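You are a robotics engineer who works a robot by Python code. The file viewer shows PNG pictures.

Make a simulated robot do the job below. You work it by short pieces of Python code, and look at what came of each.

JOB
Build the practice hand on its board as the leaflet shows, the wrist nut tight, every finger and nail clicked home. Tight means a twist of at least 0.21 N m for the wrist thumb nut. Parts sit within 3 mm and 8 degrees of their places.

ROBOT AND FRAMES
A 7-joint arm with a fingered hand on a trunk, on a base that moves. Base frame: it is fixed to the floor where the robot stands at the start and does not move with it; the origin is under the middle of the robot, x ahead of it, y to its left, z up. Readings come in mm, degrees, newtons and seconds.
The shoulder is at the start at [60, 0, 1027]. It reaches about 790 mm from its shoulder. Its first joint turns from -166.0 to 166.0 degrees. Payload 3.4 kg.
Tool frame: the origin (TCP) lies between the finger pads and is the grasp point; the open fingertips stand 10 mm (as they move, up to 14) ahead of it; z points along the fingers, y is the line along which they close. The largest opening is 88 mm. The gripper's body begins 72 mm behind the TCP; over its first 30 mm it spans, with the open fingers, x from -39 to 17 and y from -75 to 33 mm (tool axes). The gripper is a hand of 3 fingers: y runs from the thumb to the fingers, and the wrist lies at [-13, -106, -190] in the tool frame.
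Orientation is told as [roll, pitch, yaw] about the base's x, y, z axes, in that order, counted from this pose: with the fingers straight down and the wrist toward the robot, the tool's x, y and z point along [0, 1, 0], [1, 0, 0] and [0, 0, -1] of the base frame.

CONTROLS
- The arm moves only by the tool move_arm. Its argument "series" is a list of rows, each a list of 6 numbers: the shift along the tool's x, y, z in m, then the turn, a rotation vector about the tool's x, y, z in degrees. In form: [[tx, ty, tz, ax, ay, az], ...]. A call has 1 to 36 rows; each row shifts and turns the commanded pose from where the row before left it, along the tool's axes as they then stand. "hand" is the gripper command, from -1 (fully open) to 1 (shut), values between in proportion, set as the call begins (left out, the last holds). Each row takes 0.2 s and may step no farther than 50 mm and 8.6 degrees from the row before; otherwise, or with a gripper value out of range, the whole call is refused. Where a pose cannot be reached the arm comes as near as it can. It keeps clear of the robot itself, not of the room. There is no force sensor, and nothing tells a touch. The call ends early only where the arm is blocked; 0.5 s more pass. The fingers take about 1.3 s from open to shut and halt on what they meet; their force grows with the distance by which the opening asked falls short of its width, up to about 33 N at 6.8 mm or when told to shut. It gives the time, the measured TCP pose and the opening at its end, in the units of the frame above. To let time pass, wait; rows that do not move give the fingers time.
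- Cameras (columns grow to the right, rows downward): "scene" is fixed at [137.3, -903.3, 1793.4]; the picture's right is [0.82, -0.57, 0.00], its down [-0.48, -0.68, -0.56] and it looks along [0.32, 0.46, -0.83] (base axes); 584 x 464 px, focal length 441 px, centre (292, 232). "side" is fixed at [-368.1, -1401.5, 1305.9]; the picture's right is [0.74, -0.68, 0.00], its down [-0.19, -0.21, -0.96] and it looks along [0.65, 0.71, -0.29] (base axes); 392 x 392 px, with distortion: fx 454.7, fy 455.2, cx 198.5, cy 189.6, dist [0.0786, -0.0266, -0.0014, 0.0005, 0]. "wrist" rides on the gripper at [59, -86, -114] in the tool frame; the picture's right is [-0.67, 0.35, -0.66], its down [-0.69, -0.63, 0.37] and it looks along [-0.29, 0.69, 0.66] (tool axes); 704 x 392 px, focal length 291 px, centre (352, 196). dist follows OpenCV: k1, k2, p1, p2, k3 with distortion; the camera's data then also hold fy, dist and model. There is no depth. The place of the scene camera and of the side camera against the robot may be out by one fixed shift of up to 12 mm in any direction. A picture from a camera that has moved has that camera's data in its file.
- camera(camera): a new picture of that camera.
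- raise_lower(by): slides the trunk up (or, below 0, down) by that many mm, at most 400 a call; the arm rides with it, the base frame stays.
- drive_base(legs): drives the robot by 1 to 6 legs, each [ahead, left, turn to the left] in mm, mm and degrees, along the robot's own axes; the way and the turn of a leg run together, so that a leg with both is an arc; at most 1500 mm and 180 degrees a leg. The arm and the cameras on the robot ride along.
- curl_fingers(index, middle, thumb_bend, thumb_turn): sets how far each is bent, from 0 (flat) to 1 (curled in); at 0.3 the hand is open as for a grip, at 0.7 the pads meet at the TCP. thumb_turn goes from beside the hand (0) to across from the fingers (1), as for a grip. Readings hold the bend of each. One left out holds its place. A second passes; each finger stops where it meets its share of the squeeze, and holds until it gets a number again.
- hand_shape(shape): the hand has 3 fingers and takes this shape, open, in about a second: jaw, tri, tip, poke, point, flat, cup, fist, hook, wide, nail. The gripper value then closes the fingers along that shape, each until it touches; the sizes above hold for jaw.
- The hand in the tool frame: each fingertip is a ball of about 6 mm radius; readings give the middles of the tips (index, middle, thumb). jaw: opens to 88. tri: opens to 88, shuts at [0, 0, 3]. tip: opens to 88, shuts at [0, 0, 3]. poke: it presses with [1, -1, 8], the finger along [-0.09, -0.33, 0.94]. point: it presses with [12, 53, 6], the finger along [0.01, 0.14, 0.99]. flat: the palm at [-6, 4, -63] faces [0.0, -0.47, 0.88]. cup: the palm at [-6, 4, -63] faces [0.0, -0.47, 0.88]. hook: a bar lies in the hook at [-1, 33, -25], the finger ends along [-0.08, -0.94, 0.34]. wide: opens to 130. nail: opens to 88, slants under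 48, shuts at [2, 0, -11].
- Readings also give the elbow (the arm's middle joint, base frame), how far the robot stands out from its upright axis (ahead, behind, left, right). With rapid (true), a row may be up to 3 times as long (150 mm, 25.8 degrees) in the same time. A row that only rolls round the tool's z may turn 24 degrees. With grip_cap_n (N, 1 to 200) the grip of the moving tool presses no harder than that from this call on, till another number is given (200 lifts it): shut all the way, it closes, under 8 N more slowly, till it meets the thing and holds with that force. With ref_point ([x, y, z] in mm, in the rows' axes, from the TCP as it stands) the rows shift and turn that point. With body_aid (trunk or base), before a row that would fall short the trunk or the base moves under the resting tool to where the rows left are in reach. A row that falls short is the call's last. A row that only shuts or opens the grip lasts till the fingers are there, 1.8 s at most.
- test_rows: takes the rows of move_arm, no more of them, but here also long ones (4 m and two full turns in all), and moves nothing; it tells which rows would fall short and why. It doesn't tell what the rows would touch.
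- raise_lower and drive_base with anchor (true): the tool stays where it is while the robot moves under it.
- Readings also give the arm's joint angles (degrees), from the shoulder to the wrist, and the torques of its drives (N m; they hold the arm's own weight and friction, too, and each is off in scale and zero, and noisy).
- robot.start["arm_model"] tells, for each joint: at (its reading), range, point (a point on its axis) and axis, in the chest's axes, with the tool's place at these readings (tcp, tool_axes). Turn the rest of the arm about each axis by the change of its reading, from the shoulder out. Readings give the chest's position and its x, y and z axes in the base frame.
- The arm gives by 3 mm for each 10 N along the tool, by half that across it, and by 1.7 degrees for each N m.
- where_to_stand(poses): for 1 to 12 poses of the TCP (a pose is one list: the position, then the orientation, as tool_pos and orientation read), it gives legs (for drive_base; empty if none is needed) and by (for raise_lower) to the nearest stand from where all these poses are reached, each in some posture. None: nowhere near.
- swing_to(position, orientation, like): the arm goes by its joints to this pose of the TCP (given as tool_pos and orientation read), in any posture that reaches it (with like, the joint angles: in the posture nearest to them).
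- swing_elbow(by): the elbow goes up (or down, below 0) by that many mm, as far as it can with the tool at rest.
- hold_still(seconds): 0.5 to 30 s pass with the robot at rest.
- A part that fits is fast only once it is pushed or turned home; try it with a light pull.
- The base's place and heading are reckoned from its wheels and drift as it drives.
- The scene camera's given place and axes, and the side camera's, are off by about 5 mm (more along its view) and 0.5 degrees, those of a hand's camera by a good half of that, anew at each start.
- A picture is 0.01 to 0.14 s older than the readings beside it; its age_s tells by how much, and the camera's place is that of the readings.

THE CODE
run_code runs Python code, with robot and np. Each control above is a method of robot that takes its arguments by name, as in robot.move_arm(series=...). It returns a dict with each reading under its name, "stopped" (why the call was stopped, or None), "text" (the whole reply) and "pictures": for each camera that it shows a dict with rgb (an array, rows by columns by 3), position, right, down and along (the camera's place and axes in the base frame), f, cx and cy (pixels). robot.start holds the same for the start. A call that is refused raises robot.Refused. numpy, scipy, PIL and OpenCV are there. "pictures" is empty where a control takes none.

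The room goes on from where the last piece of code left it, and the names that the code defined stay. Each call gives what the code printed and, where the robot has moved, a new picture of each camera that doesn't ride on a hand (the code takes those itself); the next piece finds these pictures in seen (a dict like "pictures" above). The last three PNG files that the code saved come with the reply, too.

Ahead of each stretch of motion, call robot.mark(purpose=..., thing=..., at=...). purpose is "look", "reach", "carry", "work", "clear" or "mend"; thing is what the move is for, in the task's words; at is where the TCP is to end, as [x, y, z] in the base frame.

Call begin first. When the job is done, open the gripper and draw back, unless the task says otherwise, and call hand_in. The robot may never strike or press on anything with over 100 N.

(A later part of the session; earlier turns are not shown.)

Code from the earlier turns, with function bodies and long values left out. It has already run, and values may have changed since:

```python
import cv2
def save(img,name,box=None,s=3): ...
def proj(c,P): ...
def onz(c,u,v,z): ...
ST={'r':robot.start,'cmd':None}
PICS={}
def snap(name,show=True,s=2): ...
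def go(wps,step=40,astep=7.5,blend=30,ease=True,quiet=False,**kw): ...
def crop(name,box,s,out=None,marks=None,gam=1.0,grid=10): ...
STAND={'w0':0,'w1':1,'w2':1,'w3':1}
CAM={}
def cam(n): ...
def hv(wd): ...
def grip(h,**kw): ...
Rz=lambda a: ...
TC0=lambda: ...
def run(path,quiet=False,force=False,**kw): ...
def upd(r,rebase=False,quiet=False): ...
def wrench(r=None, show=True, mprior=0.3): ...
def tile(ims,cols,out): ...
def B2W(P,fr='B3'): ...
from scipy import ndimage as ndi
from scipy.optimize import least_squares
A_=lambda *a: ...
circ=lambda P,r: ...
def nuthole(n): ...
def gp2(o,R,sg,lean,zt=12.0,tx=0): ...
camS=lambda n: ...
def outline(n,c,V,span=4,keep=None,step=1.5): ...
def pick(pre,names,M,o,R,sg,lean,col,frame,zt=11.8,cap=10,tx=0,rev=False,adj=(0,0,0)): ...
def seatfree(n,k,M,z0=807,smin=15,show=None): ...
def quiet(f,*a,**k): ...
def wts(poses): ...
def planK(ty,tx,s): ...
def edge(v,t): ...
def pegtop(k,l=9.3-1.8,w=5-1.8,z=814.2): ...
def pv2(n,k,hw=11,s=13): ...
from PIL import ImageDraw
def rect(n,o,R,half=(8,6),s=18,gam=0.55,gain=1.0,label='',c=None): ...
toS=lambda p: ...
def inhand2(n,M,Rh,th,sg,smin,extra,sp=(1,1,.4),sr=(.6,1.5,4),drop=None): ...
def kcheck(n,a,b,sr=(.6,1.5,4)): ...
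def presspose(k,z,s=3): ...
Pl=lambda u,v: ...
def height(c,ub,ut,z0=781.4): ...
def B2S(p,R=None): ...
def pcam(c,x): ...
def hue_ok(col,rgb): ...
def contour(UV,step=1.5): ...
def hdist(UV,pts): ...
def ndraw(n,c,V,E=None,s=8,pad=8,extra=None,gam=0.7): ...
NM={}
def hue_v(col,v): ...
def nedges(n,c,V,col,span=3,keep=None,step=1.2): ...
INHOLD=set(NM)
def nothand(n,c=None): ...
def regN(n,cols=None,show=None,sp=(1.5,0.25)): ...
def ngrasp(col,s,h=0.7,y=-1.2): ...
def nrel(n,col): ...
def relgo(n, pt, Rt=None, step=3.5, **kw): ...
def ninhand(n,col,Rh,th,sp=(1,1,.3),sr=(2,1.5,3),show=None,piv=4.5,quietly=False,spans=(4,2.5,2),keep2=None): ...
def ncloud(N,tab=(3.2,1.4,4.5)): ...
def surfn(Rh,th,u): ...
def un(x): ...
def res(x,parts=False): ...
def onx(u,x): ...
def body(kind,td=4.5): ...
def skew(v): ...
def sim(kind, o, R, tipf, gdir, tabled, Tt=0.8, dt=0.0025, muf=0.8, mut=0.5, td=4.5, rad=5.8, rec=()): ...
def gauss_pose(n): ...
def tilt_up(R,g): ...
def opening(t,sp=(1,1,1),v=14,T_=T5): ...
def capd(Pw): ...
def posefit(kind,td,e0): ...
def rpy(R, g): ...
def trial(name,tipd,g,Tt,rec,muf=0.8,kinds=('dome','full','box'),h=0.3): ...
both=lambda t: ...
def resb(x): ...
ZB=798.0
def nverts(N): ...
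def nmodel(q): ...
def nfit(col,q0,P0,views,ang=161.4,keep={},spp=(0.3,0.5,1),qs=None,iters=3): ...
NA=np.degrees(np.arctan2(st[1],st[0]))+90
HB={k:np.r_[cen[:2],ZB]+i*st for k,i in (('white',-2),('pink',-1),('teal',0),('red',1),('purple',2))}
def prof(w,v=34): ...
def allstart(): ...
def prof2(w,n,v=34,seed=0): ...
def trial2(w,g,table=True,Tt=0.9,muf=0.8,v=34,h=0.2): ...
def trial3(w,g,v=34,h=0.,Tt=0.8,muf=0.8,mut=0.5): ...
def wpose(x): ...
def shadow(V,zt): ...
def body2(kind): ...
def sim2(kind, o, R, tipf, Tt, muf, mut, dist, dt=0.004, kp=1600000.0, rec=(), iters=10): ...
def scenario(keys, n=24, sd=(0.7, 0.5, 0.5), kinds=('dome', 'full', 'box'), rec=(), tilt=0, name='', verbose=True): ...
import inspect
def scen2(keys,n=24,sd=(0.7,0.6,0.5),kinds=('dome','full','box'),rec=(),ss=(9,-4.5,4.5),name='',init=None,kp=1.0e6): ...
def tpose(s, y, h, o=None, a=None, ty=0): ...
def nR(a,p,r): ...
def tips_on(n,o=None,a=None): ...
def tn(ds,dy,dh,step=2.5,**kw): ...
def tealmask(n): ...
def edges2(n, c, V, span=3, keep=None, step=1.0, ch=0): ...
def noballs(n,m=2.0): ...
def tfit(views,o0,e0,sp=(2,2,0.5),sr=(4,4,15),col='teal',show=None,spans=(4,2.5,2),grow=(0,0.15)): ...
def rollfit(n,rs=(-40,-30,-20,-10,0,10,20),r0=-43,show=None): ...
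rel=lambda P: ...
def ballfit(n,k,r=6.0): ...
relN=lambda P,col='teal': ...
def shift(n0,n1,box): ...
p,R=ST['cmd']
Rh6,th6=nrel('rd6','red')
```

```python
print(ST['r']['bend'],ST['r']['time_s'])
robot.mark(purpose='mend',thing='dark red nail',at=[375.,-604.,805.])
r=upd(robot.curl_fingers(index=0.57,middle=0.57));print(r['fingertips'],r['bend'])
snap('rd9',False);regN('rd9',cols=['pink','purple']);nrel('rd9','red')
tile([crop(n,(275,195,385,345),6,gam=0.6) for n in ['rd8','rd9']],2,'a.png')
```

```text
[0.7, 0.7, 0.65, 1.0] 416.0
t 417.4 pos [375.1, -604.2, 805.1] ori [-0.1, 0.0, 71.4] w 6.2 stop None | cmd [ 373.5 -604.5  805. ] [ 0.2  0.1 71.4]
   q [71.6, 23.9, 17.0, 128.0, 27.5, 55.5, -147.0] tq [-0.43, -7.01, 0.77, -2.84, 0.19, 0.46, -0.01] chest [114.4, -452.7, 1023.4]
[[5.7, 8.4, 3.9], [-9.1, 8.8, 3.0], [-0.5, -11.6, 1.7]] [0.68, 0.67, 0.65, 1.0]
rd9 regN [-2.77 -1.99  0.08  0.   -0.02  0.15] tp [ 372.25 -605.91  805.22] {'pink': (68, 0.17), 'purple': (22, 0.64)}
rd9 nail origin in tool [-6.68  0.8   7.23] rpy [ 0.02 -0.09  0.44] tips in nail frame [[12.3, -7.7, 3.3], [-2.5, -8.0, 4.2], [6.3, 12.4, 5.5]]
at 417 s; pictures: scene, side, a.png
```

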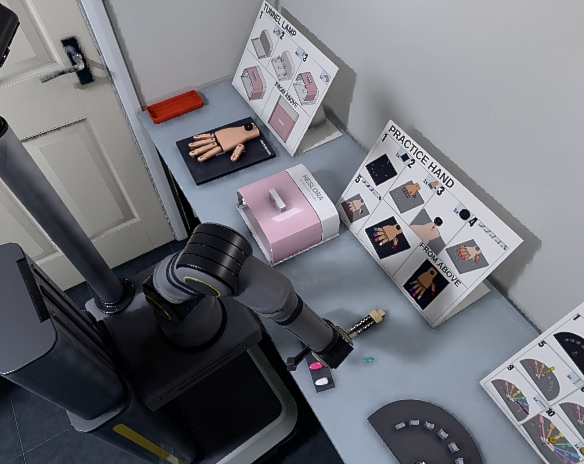

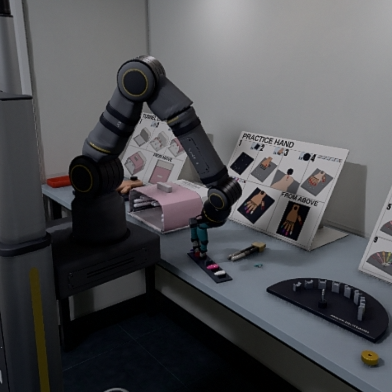

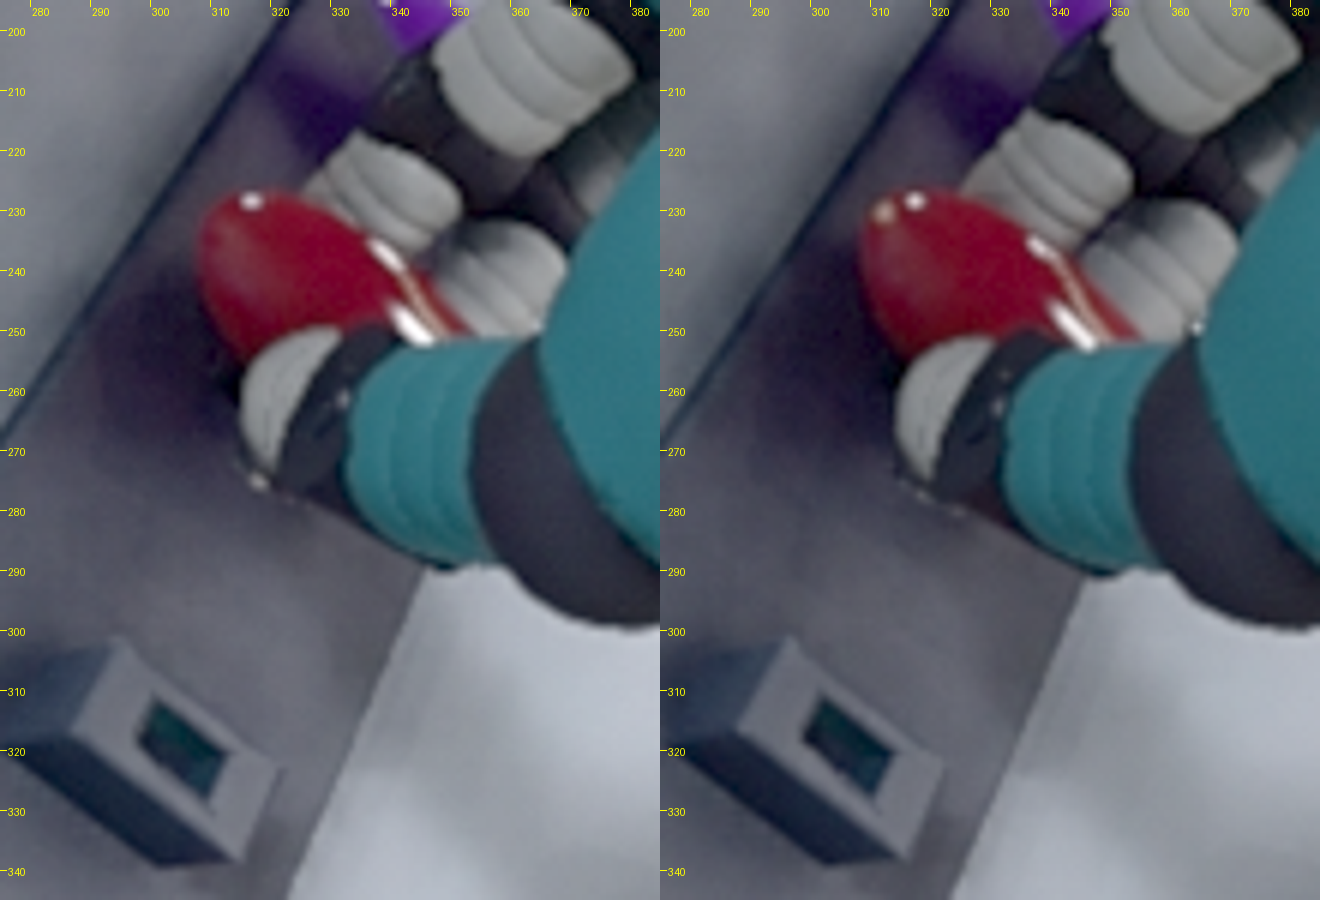

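```python
r=upd(robot.hold_still(seconds=1));print(r['fingertips'],r['bend'])
snap('rd10',False);regN('rd10',cols=['pink','purple']);nrel('rd10','red')
tile([crop(n,(275,195,385,305),6,gam=0.6) for n in ['rd9','rd10']],2,'a.png')
```

```text
t 418.4 pos [375.1, -604.2, 805.1] ori [-0.1, 0.0, 71.4] w 8.6 stop None | cmd [ 373.5 -604.5  805. ] [ 0.2  0.1 71.4]
   q [71.6, 23.9, 17.0, 128.0, 27.5, 55.5, -147.0] tq [-0.46, -6.97, 0.74, -2.81, 0.19, 0.46, -0.02] chest [114.5, -452.7, 1023.4]
[[3.3, 11.7, 3.0], [-8.8, 11.7, 3.2], [-0.5, -11.6, 1.7]] [0.65, 0.65, 0.65, 1.0]
rd10 regN [-2.73 -2.01  0.12  0.01 -0.02  0.12] tp [ 372.29 -605.92  805.21] {'pink': (68, 0.17), 'purple': (21, 0.66)}
rd10 nail origin in tool [-6.63  0.8   7.23] rpy [ 0.03 -0.09  0.47] tips in nail frame [[9.9, -11.0, 4.2], [-2.2, -10.9, 4.0], [6.2, 12.4, 5.5]]
at 418 s; pictures: scene, side, a.png
```

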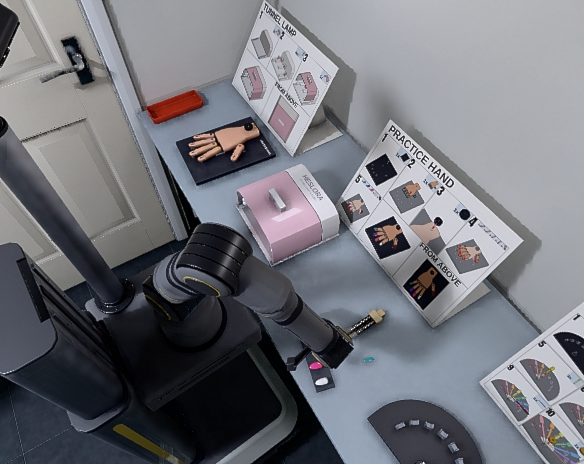

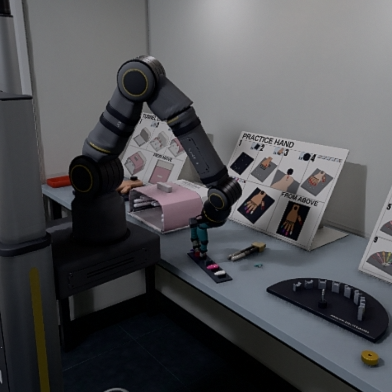

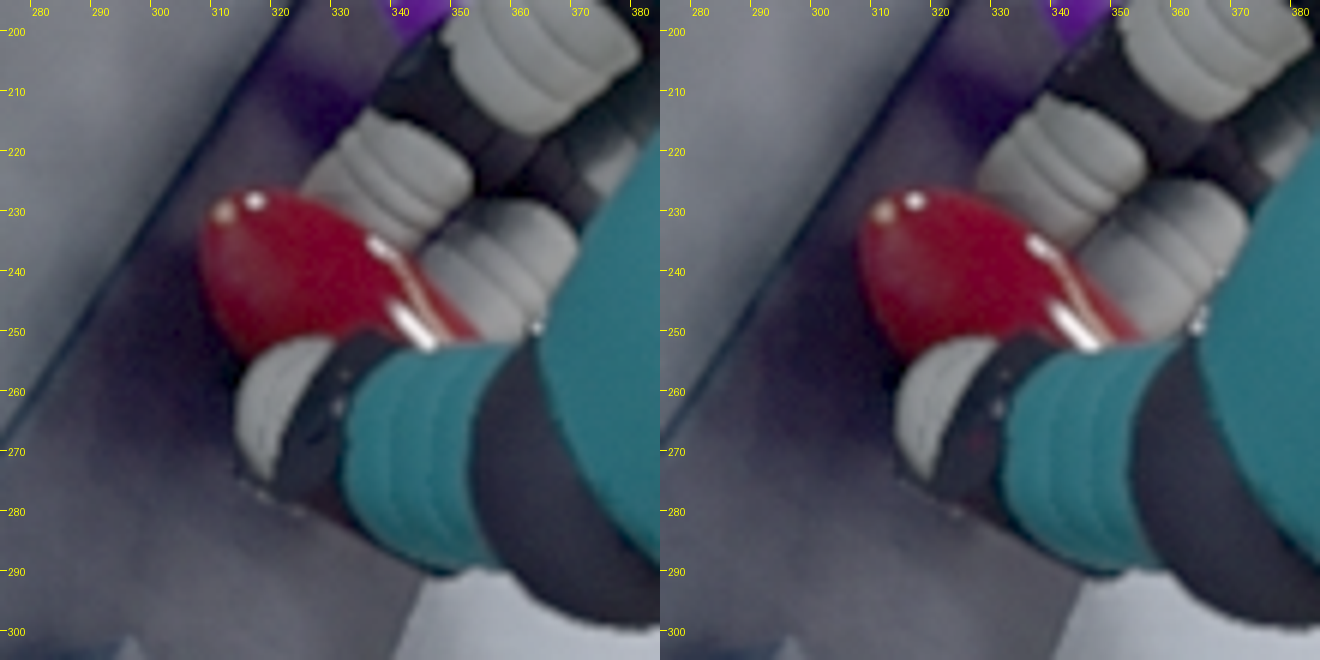

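```python
p,R=ST['cmd'];far=-Rz(NA)[:,1]
robot.mark(purpose='mend',thing='dark red nail',at=[float(x) for x in p+far*6+[0,0,3.2]])
run([(p+far*a+[0,0,b],R) for a,b in [(0.5,0.6),(1.8,1.8),(3.3,2.7),(4.8,3.1),(5.8,3.2),(6,3.2)]])
snap('rd11',False);regN('rd11',cols=['pink','purple']);nrel('rd11','red')
tile([crop(n,(275,195,385,305),6,gam=0.6) for n in ['rd10','rd11']],2,'a.png')
```

```text
t 420.2 pos [377.3, -599.4, 807.0] ori [-0.1, 0.0, 71.4] w 13.2 stop None | cmd [ 375.4 -598.8  808.2] [ 0.2  0.1 71.4]
   q [71.2, 22.9, 17.6, 128.9, 28.2, 55.3, -146.6] tq [-0.22, -6.73, 0.53, -3.2, 0.15, 0.46, -0.01] chest [114.5, -452.6, 1023.4]
rd11 regN [0. 0. 0. 0. 0. 0.] tp [ 377.25 -598.96  807.37] {}
rd11 nail origin in tool [-4.17 -7.38  9.38] rpy [-0.02 -0.1   0.53] tips in nail frame [[8.1, -24.0, 6.5], [-3.5, -24.0, 6.4], [3.7, 4.2, 7.7]]
at 420 s; pictures: scene, side, a.png
```

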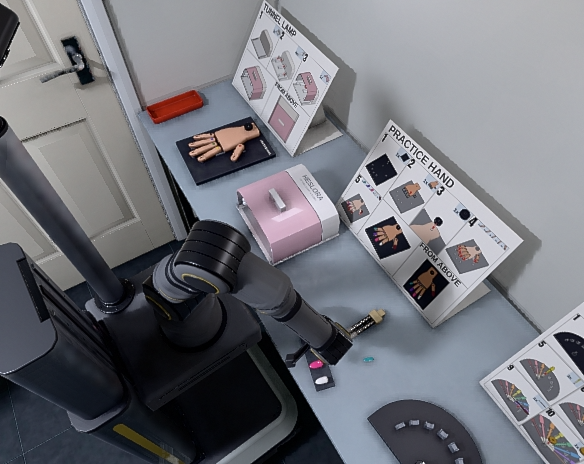

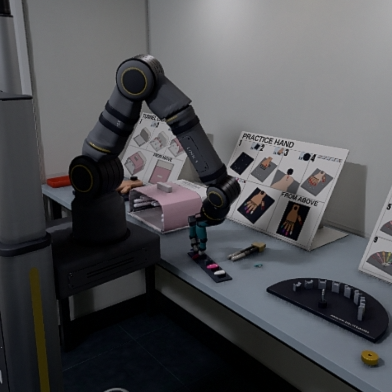

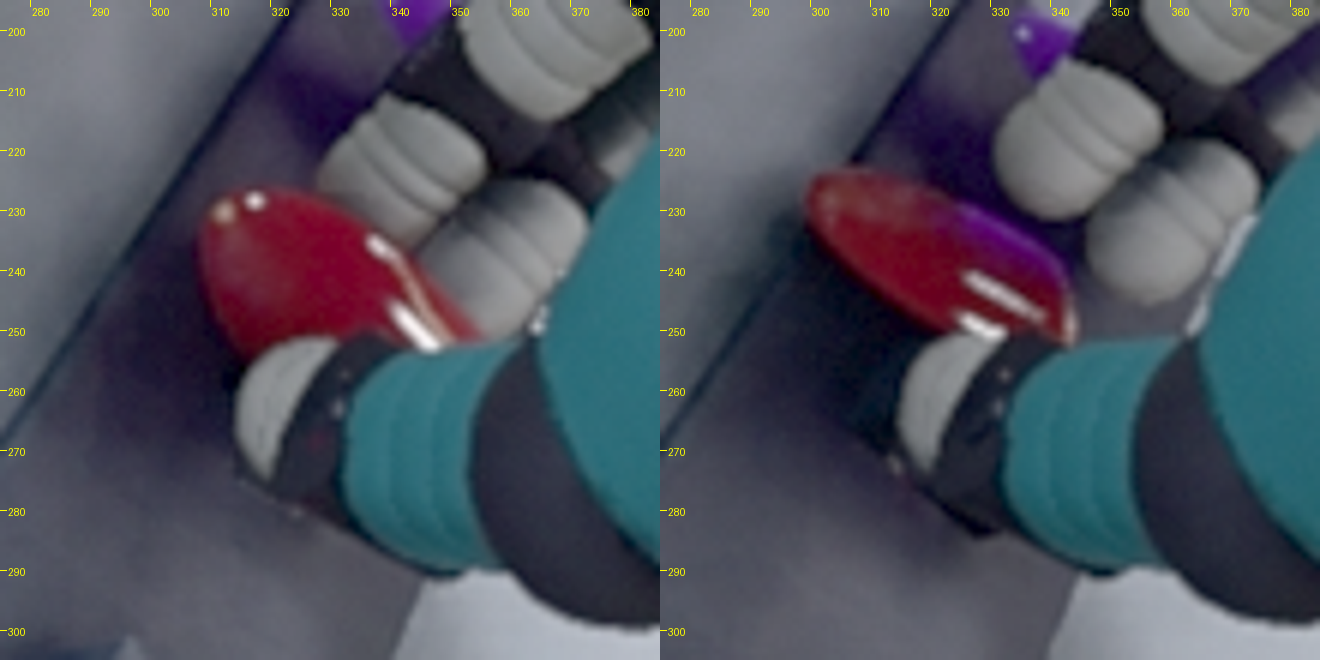

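```python
print(ST['r']['fingertips'],ST['r']['bend'])
crop('rd11',(270,190,385,365),6,'a.png',gam=0.42)
save(PICS['rd11']['rgb'],'b.png',s=2)
for nm,box in [('block',(278,298,326,342)),('lamp',(372,10,520,110)),('tube',(375,345,480,388))]:
    try: print(nm,shift('rd10','rd11',box))
    except Exception as e: print(nm,'x')
```

```text
[[4.1, 16.5, 2.9], [-7.5, 16.7, 3.0], [-0.5, -11.6, 1.7]] [0.6, 0.6, 0.65, 1.0]
block (array([-1.9, -4. ]), 0.426)
lamp (array([-2.7,  3.1]), 0.987)
tube (array([-5.7,  9.7]), 0.804)
at 420 s; pictures: a.png, b.png
```

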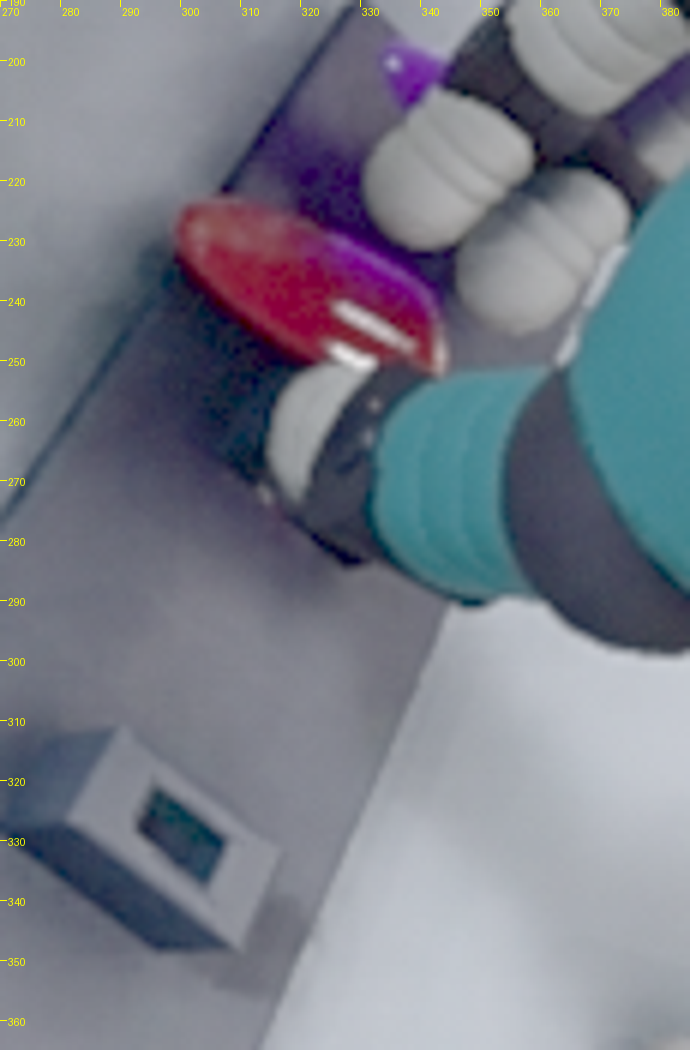

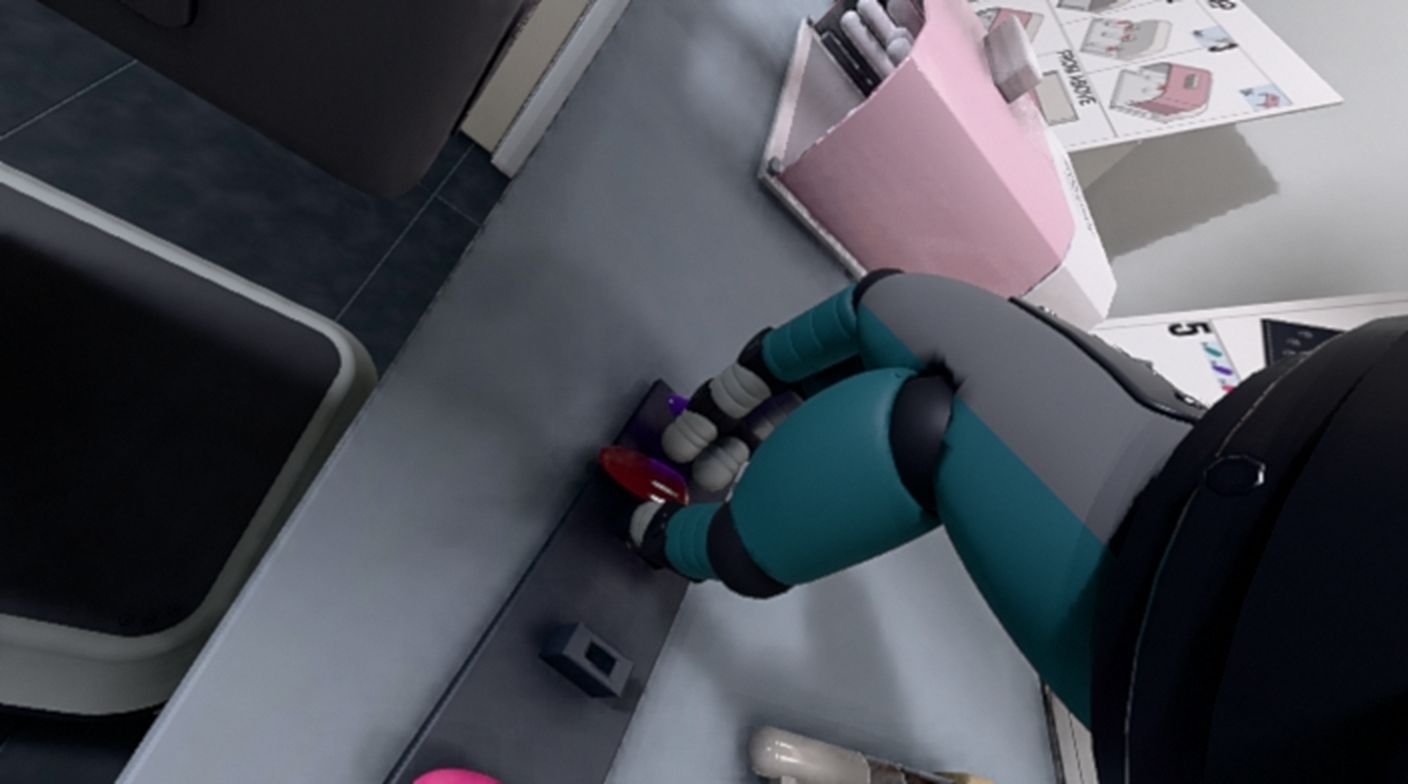

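```python
def lineedges(n,c,P0,P1,span=2.5,step=1.2,margin=0.12,keep=None,minc=4):
    # strongest brightness step across a projected segment
    A=cv2.cvtColor(np.asarray(PICS[n]['rgb']),cv2.COLOR_RGB2GRAY).astype(float);a,b=proj(c,np.array([P0,P1]));L=np.linalg.norm(b-a);d=(b-a)/L;nv=A_(-d[1],d[0]);ts=np.arange(-span-1,span+1.01,0.25);rows=[];ps=[]
    for s in np.arange(L*margin+0.5,L*(1-margin)-0.4,step):
        p=a+s*d;q=p+ts[:,None]*nv
        if q.min()<1 or q[:,0].max()>703 or q[:,1].max()>391 or (keep is not None and not keep(p)): continue
        rows.append(ndi.map_coordinates(A,[q[:,1]-.5,q[:,0]-.5],order=1));ps.append(p)
    if len(rows)<3: return []
    out=[];rows=np.array(rows);ps=np.array(ps)
    for ix in np.array_split(np.arange(len(rows)),2 if len(rows)>5 else 1):
        v=rows[ix].mean(0);g=np.abs(v[6:]-v[:-6]);i=int(np.argmax(g))
        if g[i]<minc or i==0 or i==len(g)-1: continue
        w=np.clip(g-0.6*g[i],0,None)*(np.abs(np.arange(len(g))-i)<6);out.append(ps[ix].mean(0)+(w@ts[3:-3]/w.sum())*nv)
    return out
def segd(c,P0,P1,u):
    a,b=proj(c,np.array([P0,P1]));d=(b-a)/np.linalg.norm(b-a);return (u-a)@A_(-d[1],d[0])
def blocksegs(o,ang,dims=(8.85,3.85,3.9,1.85,11.9)):
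    a,b,sa,sb,h=dims;W=lambda *p:o+Rz(ang)@np.array(p,float)
    S=[(W(sa,sb,0),W(-sa,sb,0)),(W(sa,-sb,0),W(-sa,-sb,0)),(W(sa,sb,0),W(sa,-sb,0)),(W(-sa,sb,0),W(-sa,-sb,0))]
    S+=[(W(a,b,0),W(-a,b,0)),(W(a,-b,0),W(-a,-b,0)),(W(a,b,0),W(a,-b,0)),(W(-a,b,0),W(-a,-b,0)),(W(a,b,-h),W(-a,b,-h)),(W(-a,b,0),W(-a,b,-h)),(W(a,b,0),W(a,b,-h))]
    return S
def drawsegs(n,c,S,E=None,s=10,pad=6,gam=0.5):
    UV=proj(c,np.array(S).reshape(-1,3));lo=np.maximum(np.floor(UV.min(0)).astype(int)-pad,0);hi=np.minimum(np.ceil(UV.max(0)).astype(int)+pad,[704,392])
    im=crop(n,(*lo,*hi),s,gam=gam,marks=([(np.array(E),(0,255,0))] if E is not None and len(E) else []));d=ImageDraw.Draw(im)
    for a,b in UV.reshape(-1,2,2): d.line([tuple((a-lo)*s),tuple((b-lo)*s)],fill=(255,0,0))
    d.text((im.width-34,im.height-12),n,fill=(255,255,255));return im
# block geometry from the pictures taken before the strip moved
views=['rd0','rd1','rd2','rd3','rd4','rd5','rd6','rd7','tl10','tl11','tl13','tl14','tl6']
x0=A_(0.2,0.55,0,0,8.85,3.85,3.9,1.85,11.9);x=x0.copy()
def un(x): return blocksegs(np.r_[HB['teal'][:2],ZB]+Rz(NA)@x[:3],NA+x[3],x[4:])
for it in range(3):
    S=un(x);E=[(n,i,u) for n in views for i,(a,b) in enumerate(S) for u in lineedges(n,cam(n),a,b,span=2 if it else 2.5)]
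    f=lambda x:(lambda S:np.r_[[segd(cam(n),*S[i],u)/0.4 for n,i,u in E],(x-x0)/2])(un(x))
    s=least_squares(f,x,loss='soft_l1');x=s.x
print(x.round(2),len(E),np.median(np.abs(s.fun))*0.4,np.sqrt(np.diag(np.linalg.inv(s.jac.T@s.jac))).round(2))
tile([drawsegs(n,cam(n),un(x),[u for m,i,u in E if m==n],8) for n in ['rd0','rd1','rd6','tl10','tl14','tl6']],3,'a.png')
```

```text
[ 0.2  0.5 -0.1  0.6  8.8  3.8  4.   2.  12. ] 264 0.24849934532708018 [0.  0.  0.1 0.3 0.  0.  0.  0.  0.1]
at 420 s; pictures: a.png
```

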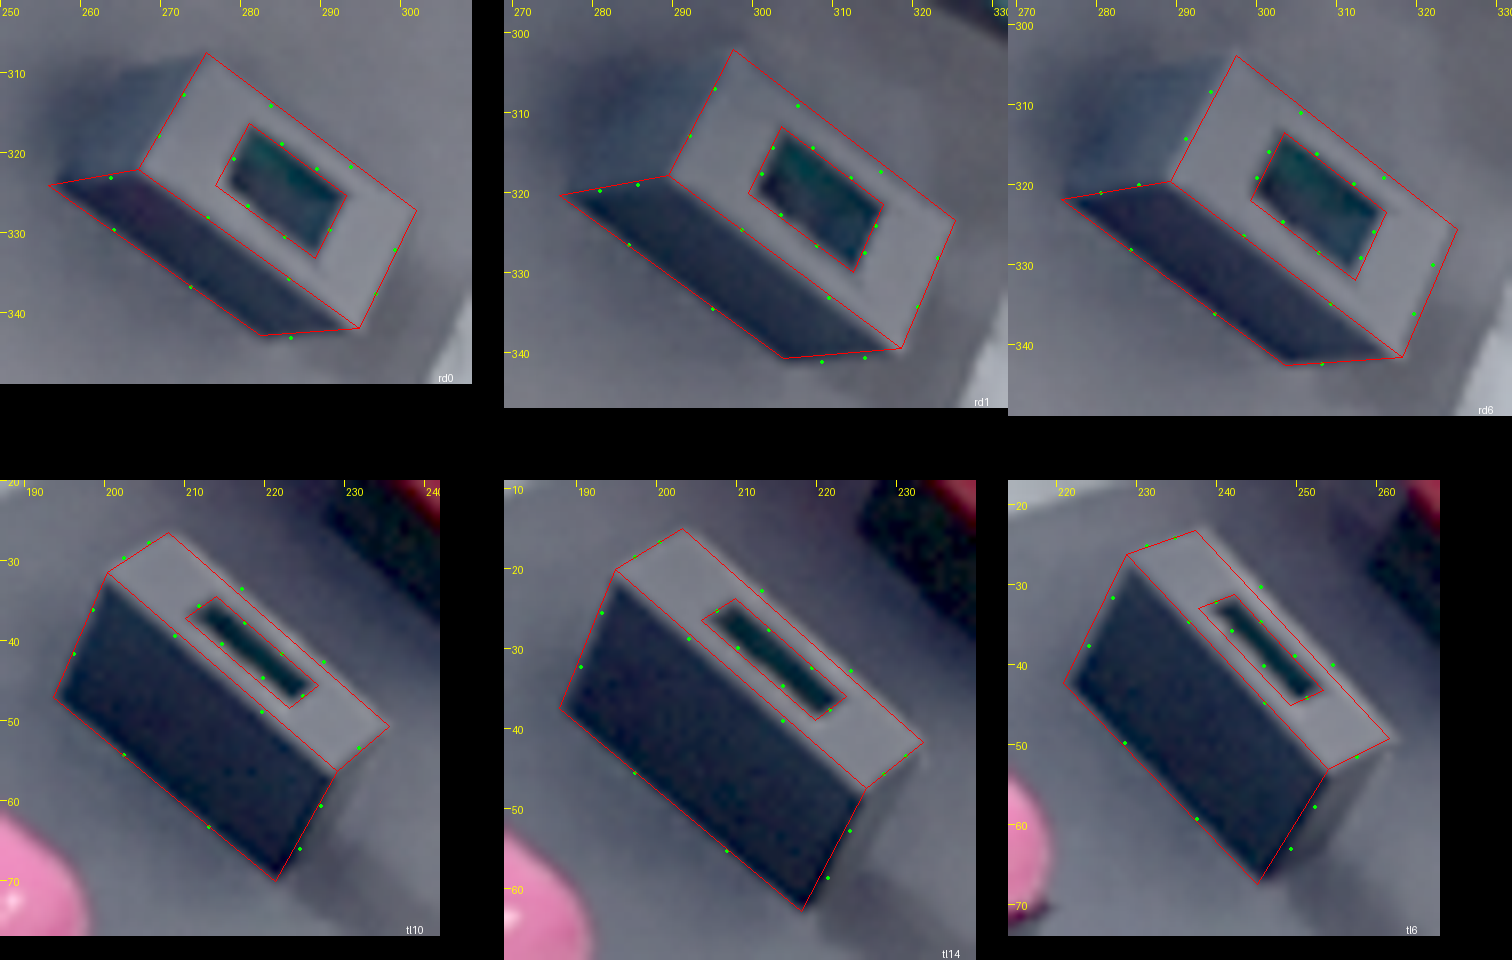

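```python
BOFF=A_(0.2,0.5,-0.1);BD=(8.8,3.8,4.0,2.0,12.0)
def blk(col): return blocksegs(np.r_[HB[col][:2],ZB]+Rz(NA)@BOFF,NA+0.4,BD)
EMPTY={'teal'}
SOFF=A_(-2.7,-2.0,0.0)   # usual camera shift since the strip was nudged
def regS(n,blocks=None,cols=None,show=None,sp=(1.5,0.2),x0=None):
    CAM.pop(n,None);c0=cam(n);xp=np.r_[SOFF,0,0,0] if x0 is None else np.r_[x0,0,0,0];x=xp.copy();kh=nothand(n);kb=noballs(n,1.5)
    Vs={k:nverts(NM[k][0])@NM[k][2].T+NM[k][1] for k in (INHOLD if cols is None else cols)};Vs={k:V for k,V in Vs.items() if ((V.reshape(-1,3)-c0['position'])@c0['along']).min()>20 and np.abs(proj(c0,V.reshape(-1,3).mean(0))-[352,196]).max()<420}
    S=[s for k in (EMPTY if blocks is None else blocks) for s in blk(k)]
    for span in (5,3,2):
        c=pcam(c0,x);E={k:nedges(n,c,V,k,span,keep=kh) for k,V in Vs.items()};E={k:e for k,e in E.items() if len(e)>12}
        EB=[(i,u) for i,(a,b) in enumerate(S) for u in lineedges(n,c,a,b,span=min(span,3),keep=kb)]
        def f(x):
            c=pcam(c0,x);return np.concatenate([hdist(proj(c,Vs[k]),e)/0.8 for k,e in E.items()]+[[segd(c,*S[i],u)/0.4 for i,u in EB],(x-xp)[:3]/sp[0],x[3:]/sp[1]])
        s=least_squares(f,x,loss='soft_l1',f_scale=1.0);x=s.x
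    c=CAM[n]=pcam(c0,x)
    with np.printoptions(precision=2): print(n,'regS',x,'tp',c['tp'],{k:(len(e),round(float(np.sqrt(np.mean(hdist(proj(c,Vs[k]),e)**2))),2)) for k,e in E.items()},'block',len(EB),np.round(np.median(np.abs([segd(c,*S[i],u) for i,u in EB])),2) if EB else '')
    if show: tile([ndraw(n,c,Vs[k],e,6) for k,e in E.items()]+[drawsegs(n,c,blk(k),[u for i,u in EB],8) for k in (EMPTY if blocks is None else blocks)],3,show)
    return c
INHOLD.discard('red')
regS('rd10');regS('rd11',show='b.png')
c=cam('rd11');relR=lambda P:((np.array(P)-np.r_[HB['red'][:2],ZB])@Rz(NA)*[1,-1,1]).round(1)
print('tips',relR(PICS['rd11']['tips']@c['tR'].T+c['tp']).tolist())
for z in (800,795,790): print(z,[relR(onz(c,u,v,z)).tolist() for u,v in [(299,226),(343.5,247),(321,238)]])
```

```text
rd10 regS [-2.92 -1.98  0.55 -0.09 -0.    0.13] tp [ 372.1  -605.9   805.65] {'pink': (69, 0.18), 'purple': (19, 0.59)} block 20 0.29
rd11 regS [-4.71 -2.63  0.83 -0.02 -0.    0.41] tp [ 372.54 -601.59  808.21] {'pink': (26, 0.13), 'purple': (15, 0.82)} block 21 0.2
tips [[12.0, 19.5, 7.3], [0.4, 19.8, 7.2], [7.2, -8.5, 8.5]]
800 [[29.1, 2.5, 2.0], [0.2, 12.5, 2.0], [15.0, 6.4, 2.0]]
795 [[27.7, 5.9, -3.0], [-2.3, 16.4, -3.0], [13.1, 10.0, -3.0]]
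790 [[26.3, 9.4, -8.0], [-4.9, 20.3, -8.0], [11.1, 13.7, -8.0]]
at 420 s; pictures: b.png
```

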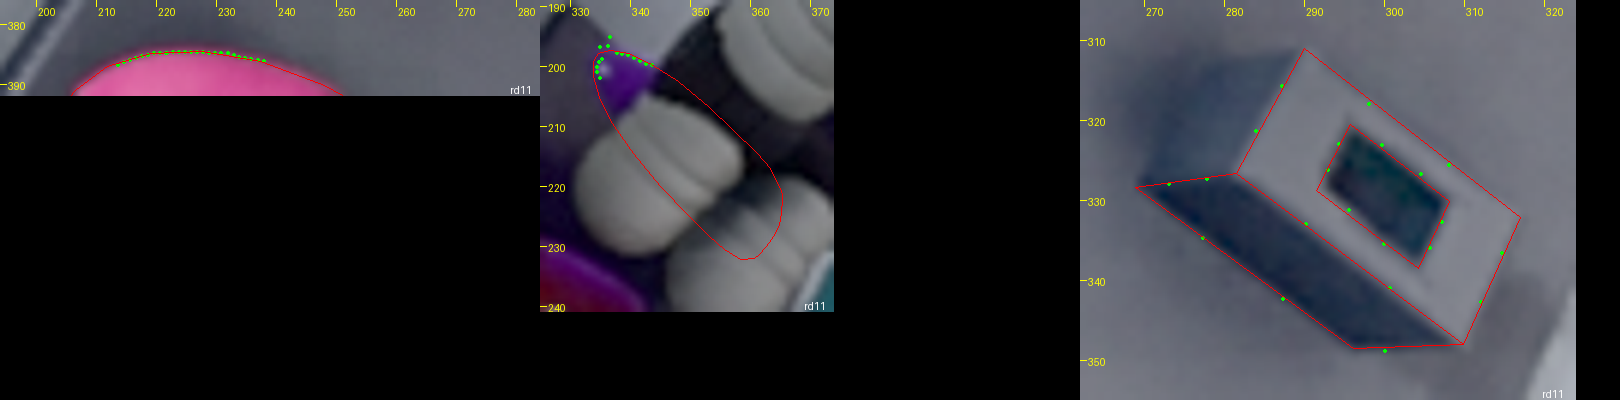

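```python
p,R=ST['cmd']
robot.mark(purpose='mend',thing='dark red nail',at=[float(x) for x in p+[0,0,24]])
go([(p+[0,0,24],R)],step=9,blend=4,hand=hv(30),grip_cap_n=30)
snap('rd12',False);regS('rd12',blocks=['teal','red'],x0=A_(-4.5,-2.6,0.3),show='b.png')
r=upd(robot.hand_shape(shape='nail'));print(r['fingertips'],r['bend'],r['width'])
snap('ns0',False)
tile([crop('rd12',(250,190,390,330),5,gam=0.6),crop('ns0',(230,130,430,370),3,gam=0.6)],2,'a.png')
```

```text
t 421.5 pos [378.4, -598.5, 831.3] ori [-0.1, 0.1, 71.4] w 31.1 stop None | cmd [ 375.4 -598.8  832.2] [ 0.2  0.1 71.4]
   q [71.4, 18.1, 18.0, 129.3, 28.5, 59.2, -144.9] tq [-0.44, -6.8, 0.49, -3.72, 0.18, 0.52, 0.02] chest [114.5, -452.6, 1023.4]
Traceback (most recent call last):
  File "code287", line 4, in <module>
    snap('rd12',False);regS('rd12',blocks=['teal','red'],x0=A_(-4.5,-2.6,0.3),show='b.png')
                       ~~~~^^^^^^^^^^^^^^^^^^^^^^^^^^^^^^^^^^^^^^^^^^^^^^^^^^^^^^^^^^^^^^^^
  File "code286", line 6, in regS
    CAM.pop(n,None);c0=cam(n);xp=np.r_[SOFF,0,0,0] if x0 is None else np.r_[x0,0,0,0];x=xp.copy();kh=nothand(n);kb=noballs(n,1.5)
                       ~~~^^^
  File "code13", line 27, in cam
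    p,R=rawpose(PICS[n]); Rz,t=stT(STAND[n]); return mkcam(Rz@p+t,Rz@R,rgb=PICS[n]['rgb'])
                                   ~~~~~^^^
KeyError: 'rd12'
at 421 s; pictures: scene, side
```

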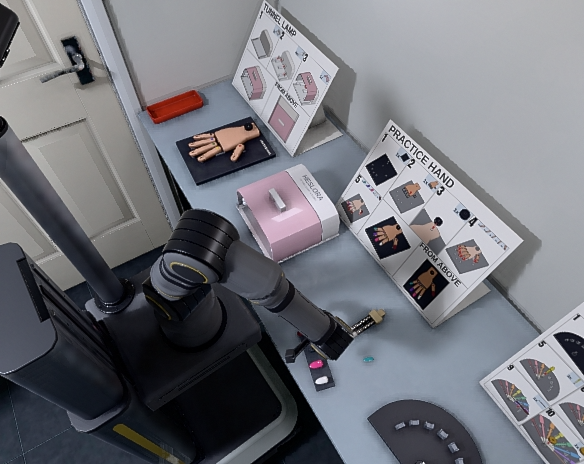

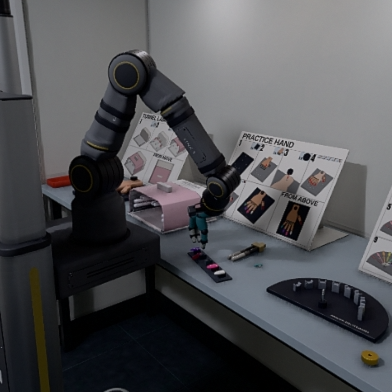

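```python
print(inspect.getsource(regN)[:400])
_regS=regS
def regS(n,*a,**k):
    STAND[n]=STAND['rd0'];return _regS(n,*a,**k)
regS('rd12',blocks=['teal','red'],x0=A_(-4.5,-2.6,0.3),show='b.png')
crop('rd12',(250,190,390,330),7,'a.png',gam=0.55)
```

```text
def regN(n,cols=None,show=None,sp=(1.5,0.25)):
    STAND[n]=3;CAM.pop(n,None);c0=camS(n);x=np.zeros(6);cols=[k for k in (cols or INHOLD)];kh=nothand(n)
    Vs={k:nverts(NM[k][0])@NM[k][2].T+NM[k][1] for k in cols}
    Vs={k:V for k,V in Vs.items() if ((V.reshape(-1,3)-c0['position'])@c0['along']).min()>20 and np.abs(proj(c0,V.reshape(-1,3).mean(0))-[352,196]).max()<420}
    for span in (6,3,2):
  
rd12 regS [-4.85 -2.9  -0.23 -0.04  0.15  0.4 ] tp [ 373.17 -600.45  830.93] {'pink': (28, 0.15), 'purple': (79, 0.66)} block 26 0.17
at 421 s; pictures: b.png, a.png
```

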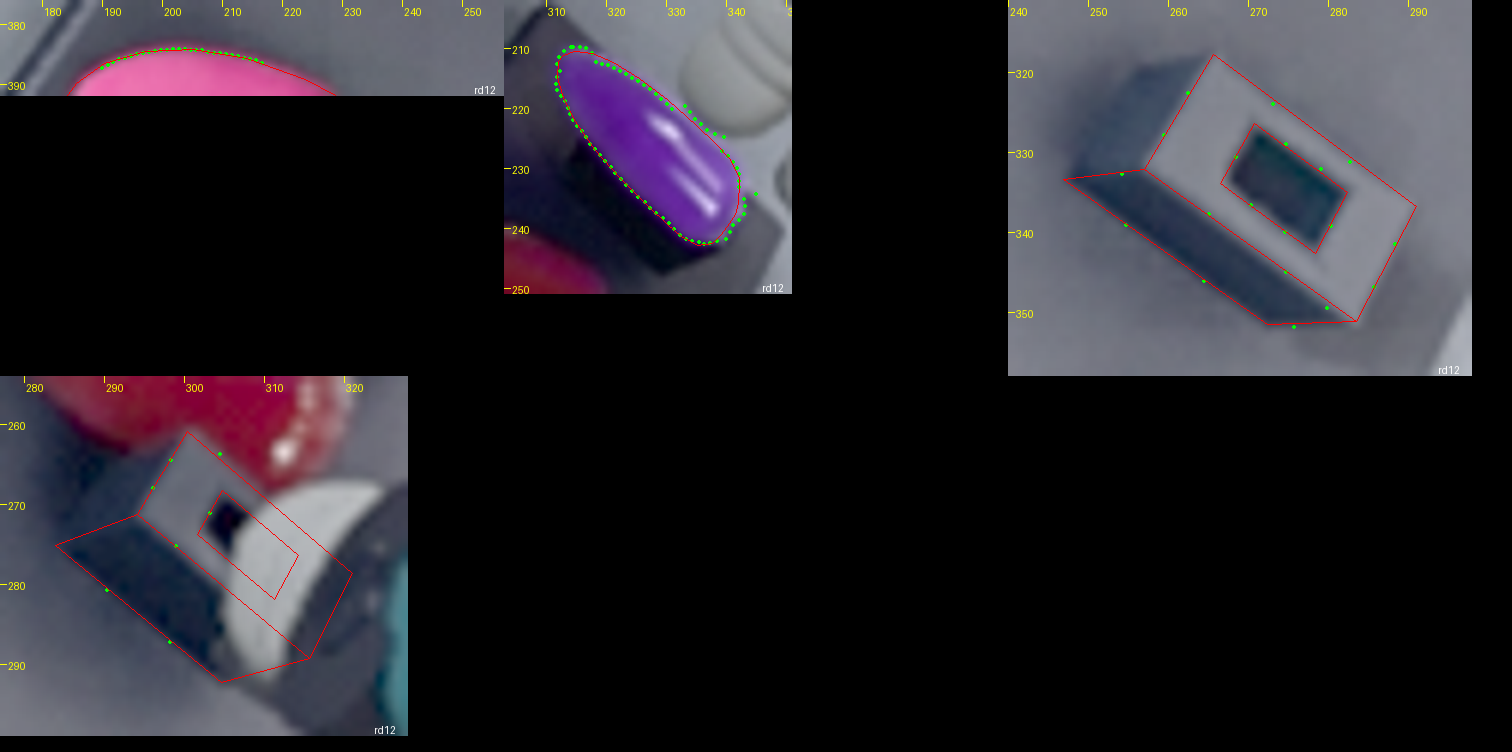

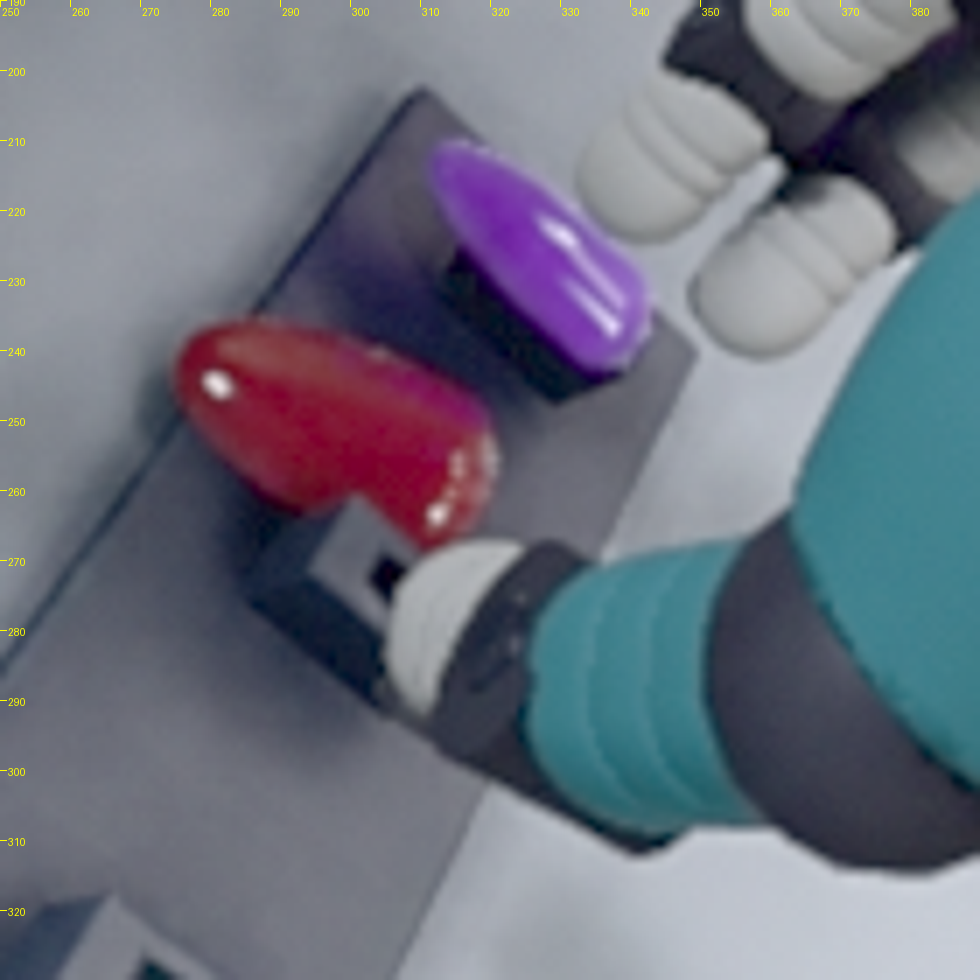

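```python
def cfit(views,col,o0,e0,sp=(2,2,0.5),sr=(4,4,15),show=None,spans=(5,3,2),keep=None,frame=None):
    V0=nverts(NM[col][0]);x=np.zeros(7);kp={n:(lambda p,n=n,k=noballs(n):k(p) and (keep is None or keep(n,p))) for n in views};o0=np.array(o0,float);e0=np.array(e0,float)
    def un(x): return o0+x[:3],nR(*(e0+x[3:6]))
    for span in spans:
        o,R=un(x);E={n:nedges(n,cam(n),V0@R.T+o,col,span,keep=kp[n],step=1.0) for n in views}
        def res(x):
            o,R=un(x);return np.concatenate([(hdist(proj(cam(n),V0@R.T+o),E[n])-x[6])/0.5 for n in views]+[x[:3]/np.array(sp),x[3:6]/np.array(sr),[x[6]/0.15]])
        s=least_squares(res,x,loss='soft_l1',f_scale=1.5);x=s.x
    o,R=un(x);sd=np.sqrt(np.diag(np.linalg.inv(s.jac.T@s.jac)))
    with np.printoptions(precision=2): print(views,col,'o',o,(frame(o) if frame else ''),'ypr',e0+x[3:6],'sd',sd[:6],'grow %.2f'%x[6],[(len(E[n]),round(float(np.sqrt(np.mean((hdist(proj(cam(n),V0@R.T+o),E[n])-x[6])**2))),2)) for n in views])
    if show: tile([ndraw(n,cam(n),V0@R.T+o,E[n],10,pad=12) for n in views],3,show)
    return o,e0+x[3:6]
c=cam('rd12');print([relR(onz(c,u,v,790)).tolist() for u,v in [(275,242),(319,260)]])
kb=lambda n,p:not(291<p[0]<311 and p[1]>259)
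W_=lambda s,f,z:np.r_[HB['red'][:2],ZB]+Rz(NA)@[s,-f,z]
ro,re=cfit(['rd12'],'red',W_(3,15,-8),(NA+15,0,-20),sp=(3,3,0.5),sr=(8,5,20),show='b.png',keep=kb,frame=relR,spans=(7,4,2.5,2))
r=upd(robot.hand_shape(shape='nail'));print(r['fingertips'],r['bend'],r['width'])
snap('ns0',False)
grip(hv(28));snap('ns1',False)
tile([crop('ns0',(230,130,430,370),4,gam=0.6),crop('ns1',(280,170,400,314),7,gam=0.6)],2,'a.png')
```

```text
[[26.5, 6.2, -8.0], [-4.7, 17.3, -8.0]]
['rd12'] red o [ 379.99 -592.44  790.28] [ 3.7 14.1 -7.7] ypr [172.8   11.02   3.88] sd [0.29 0.28 0.54 1.29 1.89 2.06] grow 0.27 [(83, 0.43)]
t 422.4 pos [378.4, -598.6, 831.2] ori [-0.1, 0.0, 71.4] w 83.2 stop None | cmd [ 375.4 -598.8  832.2] [ 0.2  0.1 71.4]
   q [71.4, 18.2, 18.0, 129.3, 28.5, 59.3, -144.9] tq [-0.29, -6.67, 0.45, -3.48, 0.17, 0.42, -0.01] chest [114.5, -452.6, 1023.4]
[[1.4, 49.2, 1.8], [-8.4, -3.4, -38.7], [0.7, -49.4, 1.1]] [0.3, 0.91, 0.34, 0.97] 83.2
t 424.3 pos [378.4, -598.6, 831.2] ori [-0.1, 0.0, 71.4] w 27.9 stop None | cmd [ 375.4 -598.8  832.2] [ 0.2  0.1 71.4]
   q [71.4, 18.2, 18.0, 129.3, 28.5, 59.3, -144.9] tq [-0.27, -6.66, 0.51, -3.43, 0.17, 0.44, -0.01] chest [114.5, -452.6, 1023.4]
   tips [[1.1, 20.6, -11.0], [-8.1, -3.3, -39.8], [0.9, -20.1, -11.2]] bend [0.68, 0.93, 0.5, 1.0]
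at 424 s; pictures: scene, side, a.png
```

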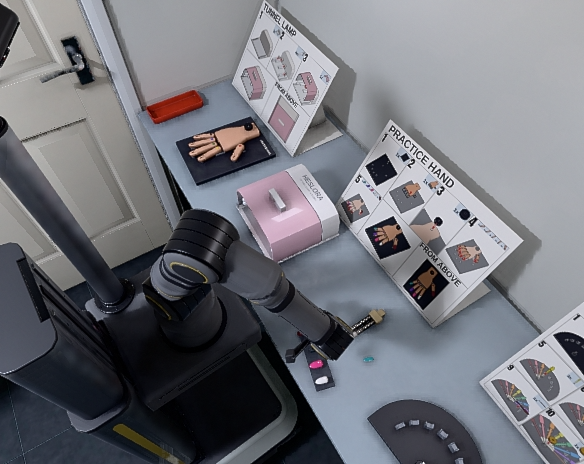

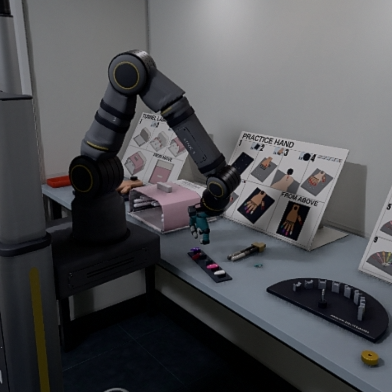

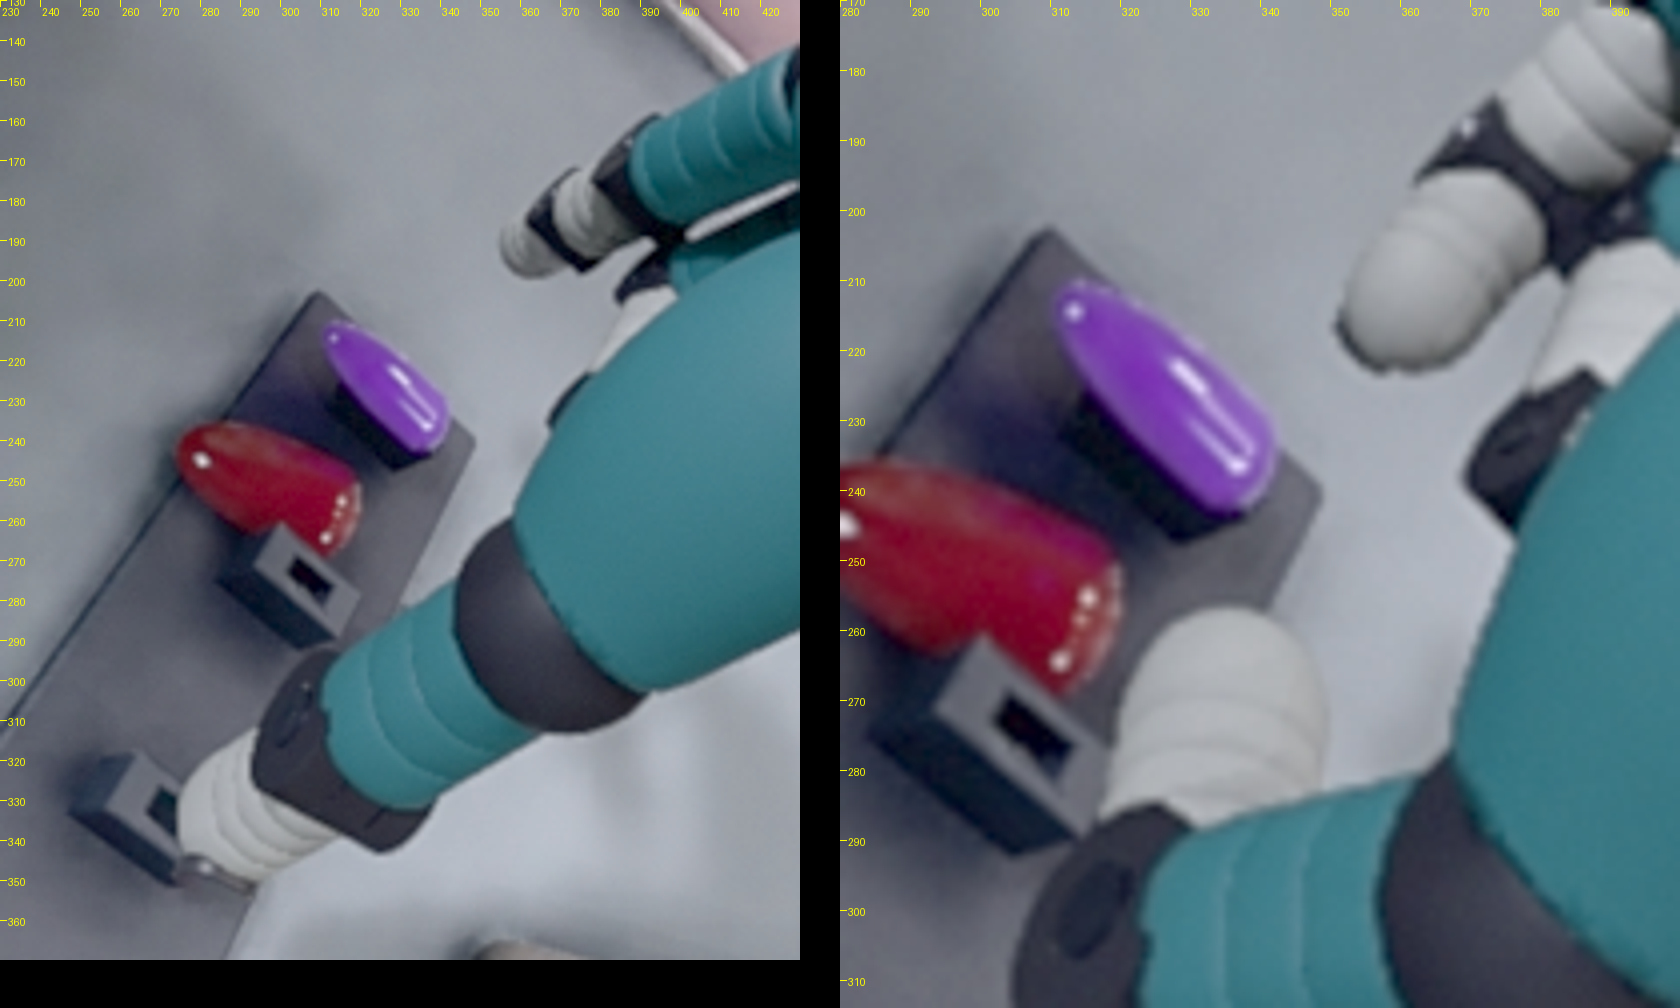

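```python
def big(n,box,s=16,gam=0.6,marks=None):
    return crop(n,box,s,gam=gam,grid=5,marks=marks)
U0=proj(TC0(),PICS['ns0']['tips']);U1=proj(TC0(),PICS['ns1']['tips']);print(U0,U1,TC0()['position'])
tile([big('ns0',(262,300,322,365),13,marks=[(U0,(255,0,0))]),big('ns1',(340,180,400,245),13,marks=[(U1,(255,0,0))])],2,'a.png')
save(PICS['ns1']['rgb'],'b.png',s=2)
S=seen['side']['rgb'];save(S,'c.png',box=(175,190,235,290),s=10)
```

```text
[[362.9 189.4]
 [402.  242.9]
 [288.  337.5]] [[362.4 212.7]
 [403.5 241.6]
 [334.  273.2]] [  56.4  -86.7 -116.1]
at 424 s; pictures: a.png, b.png, c.png
```

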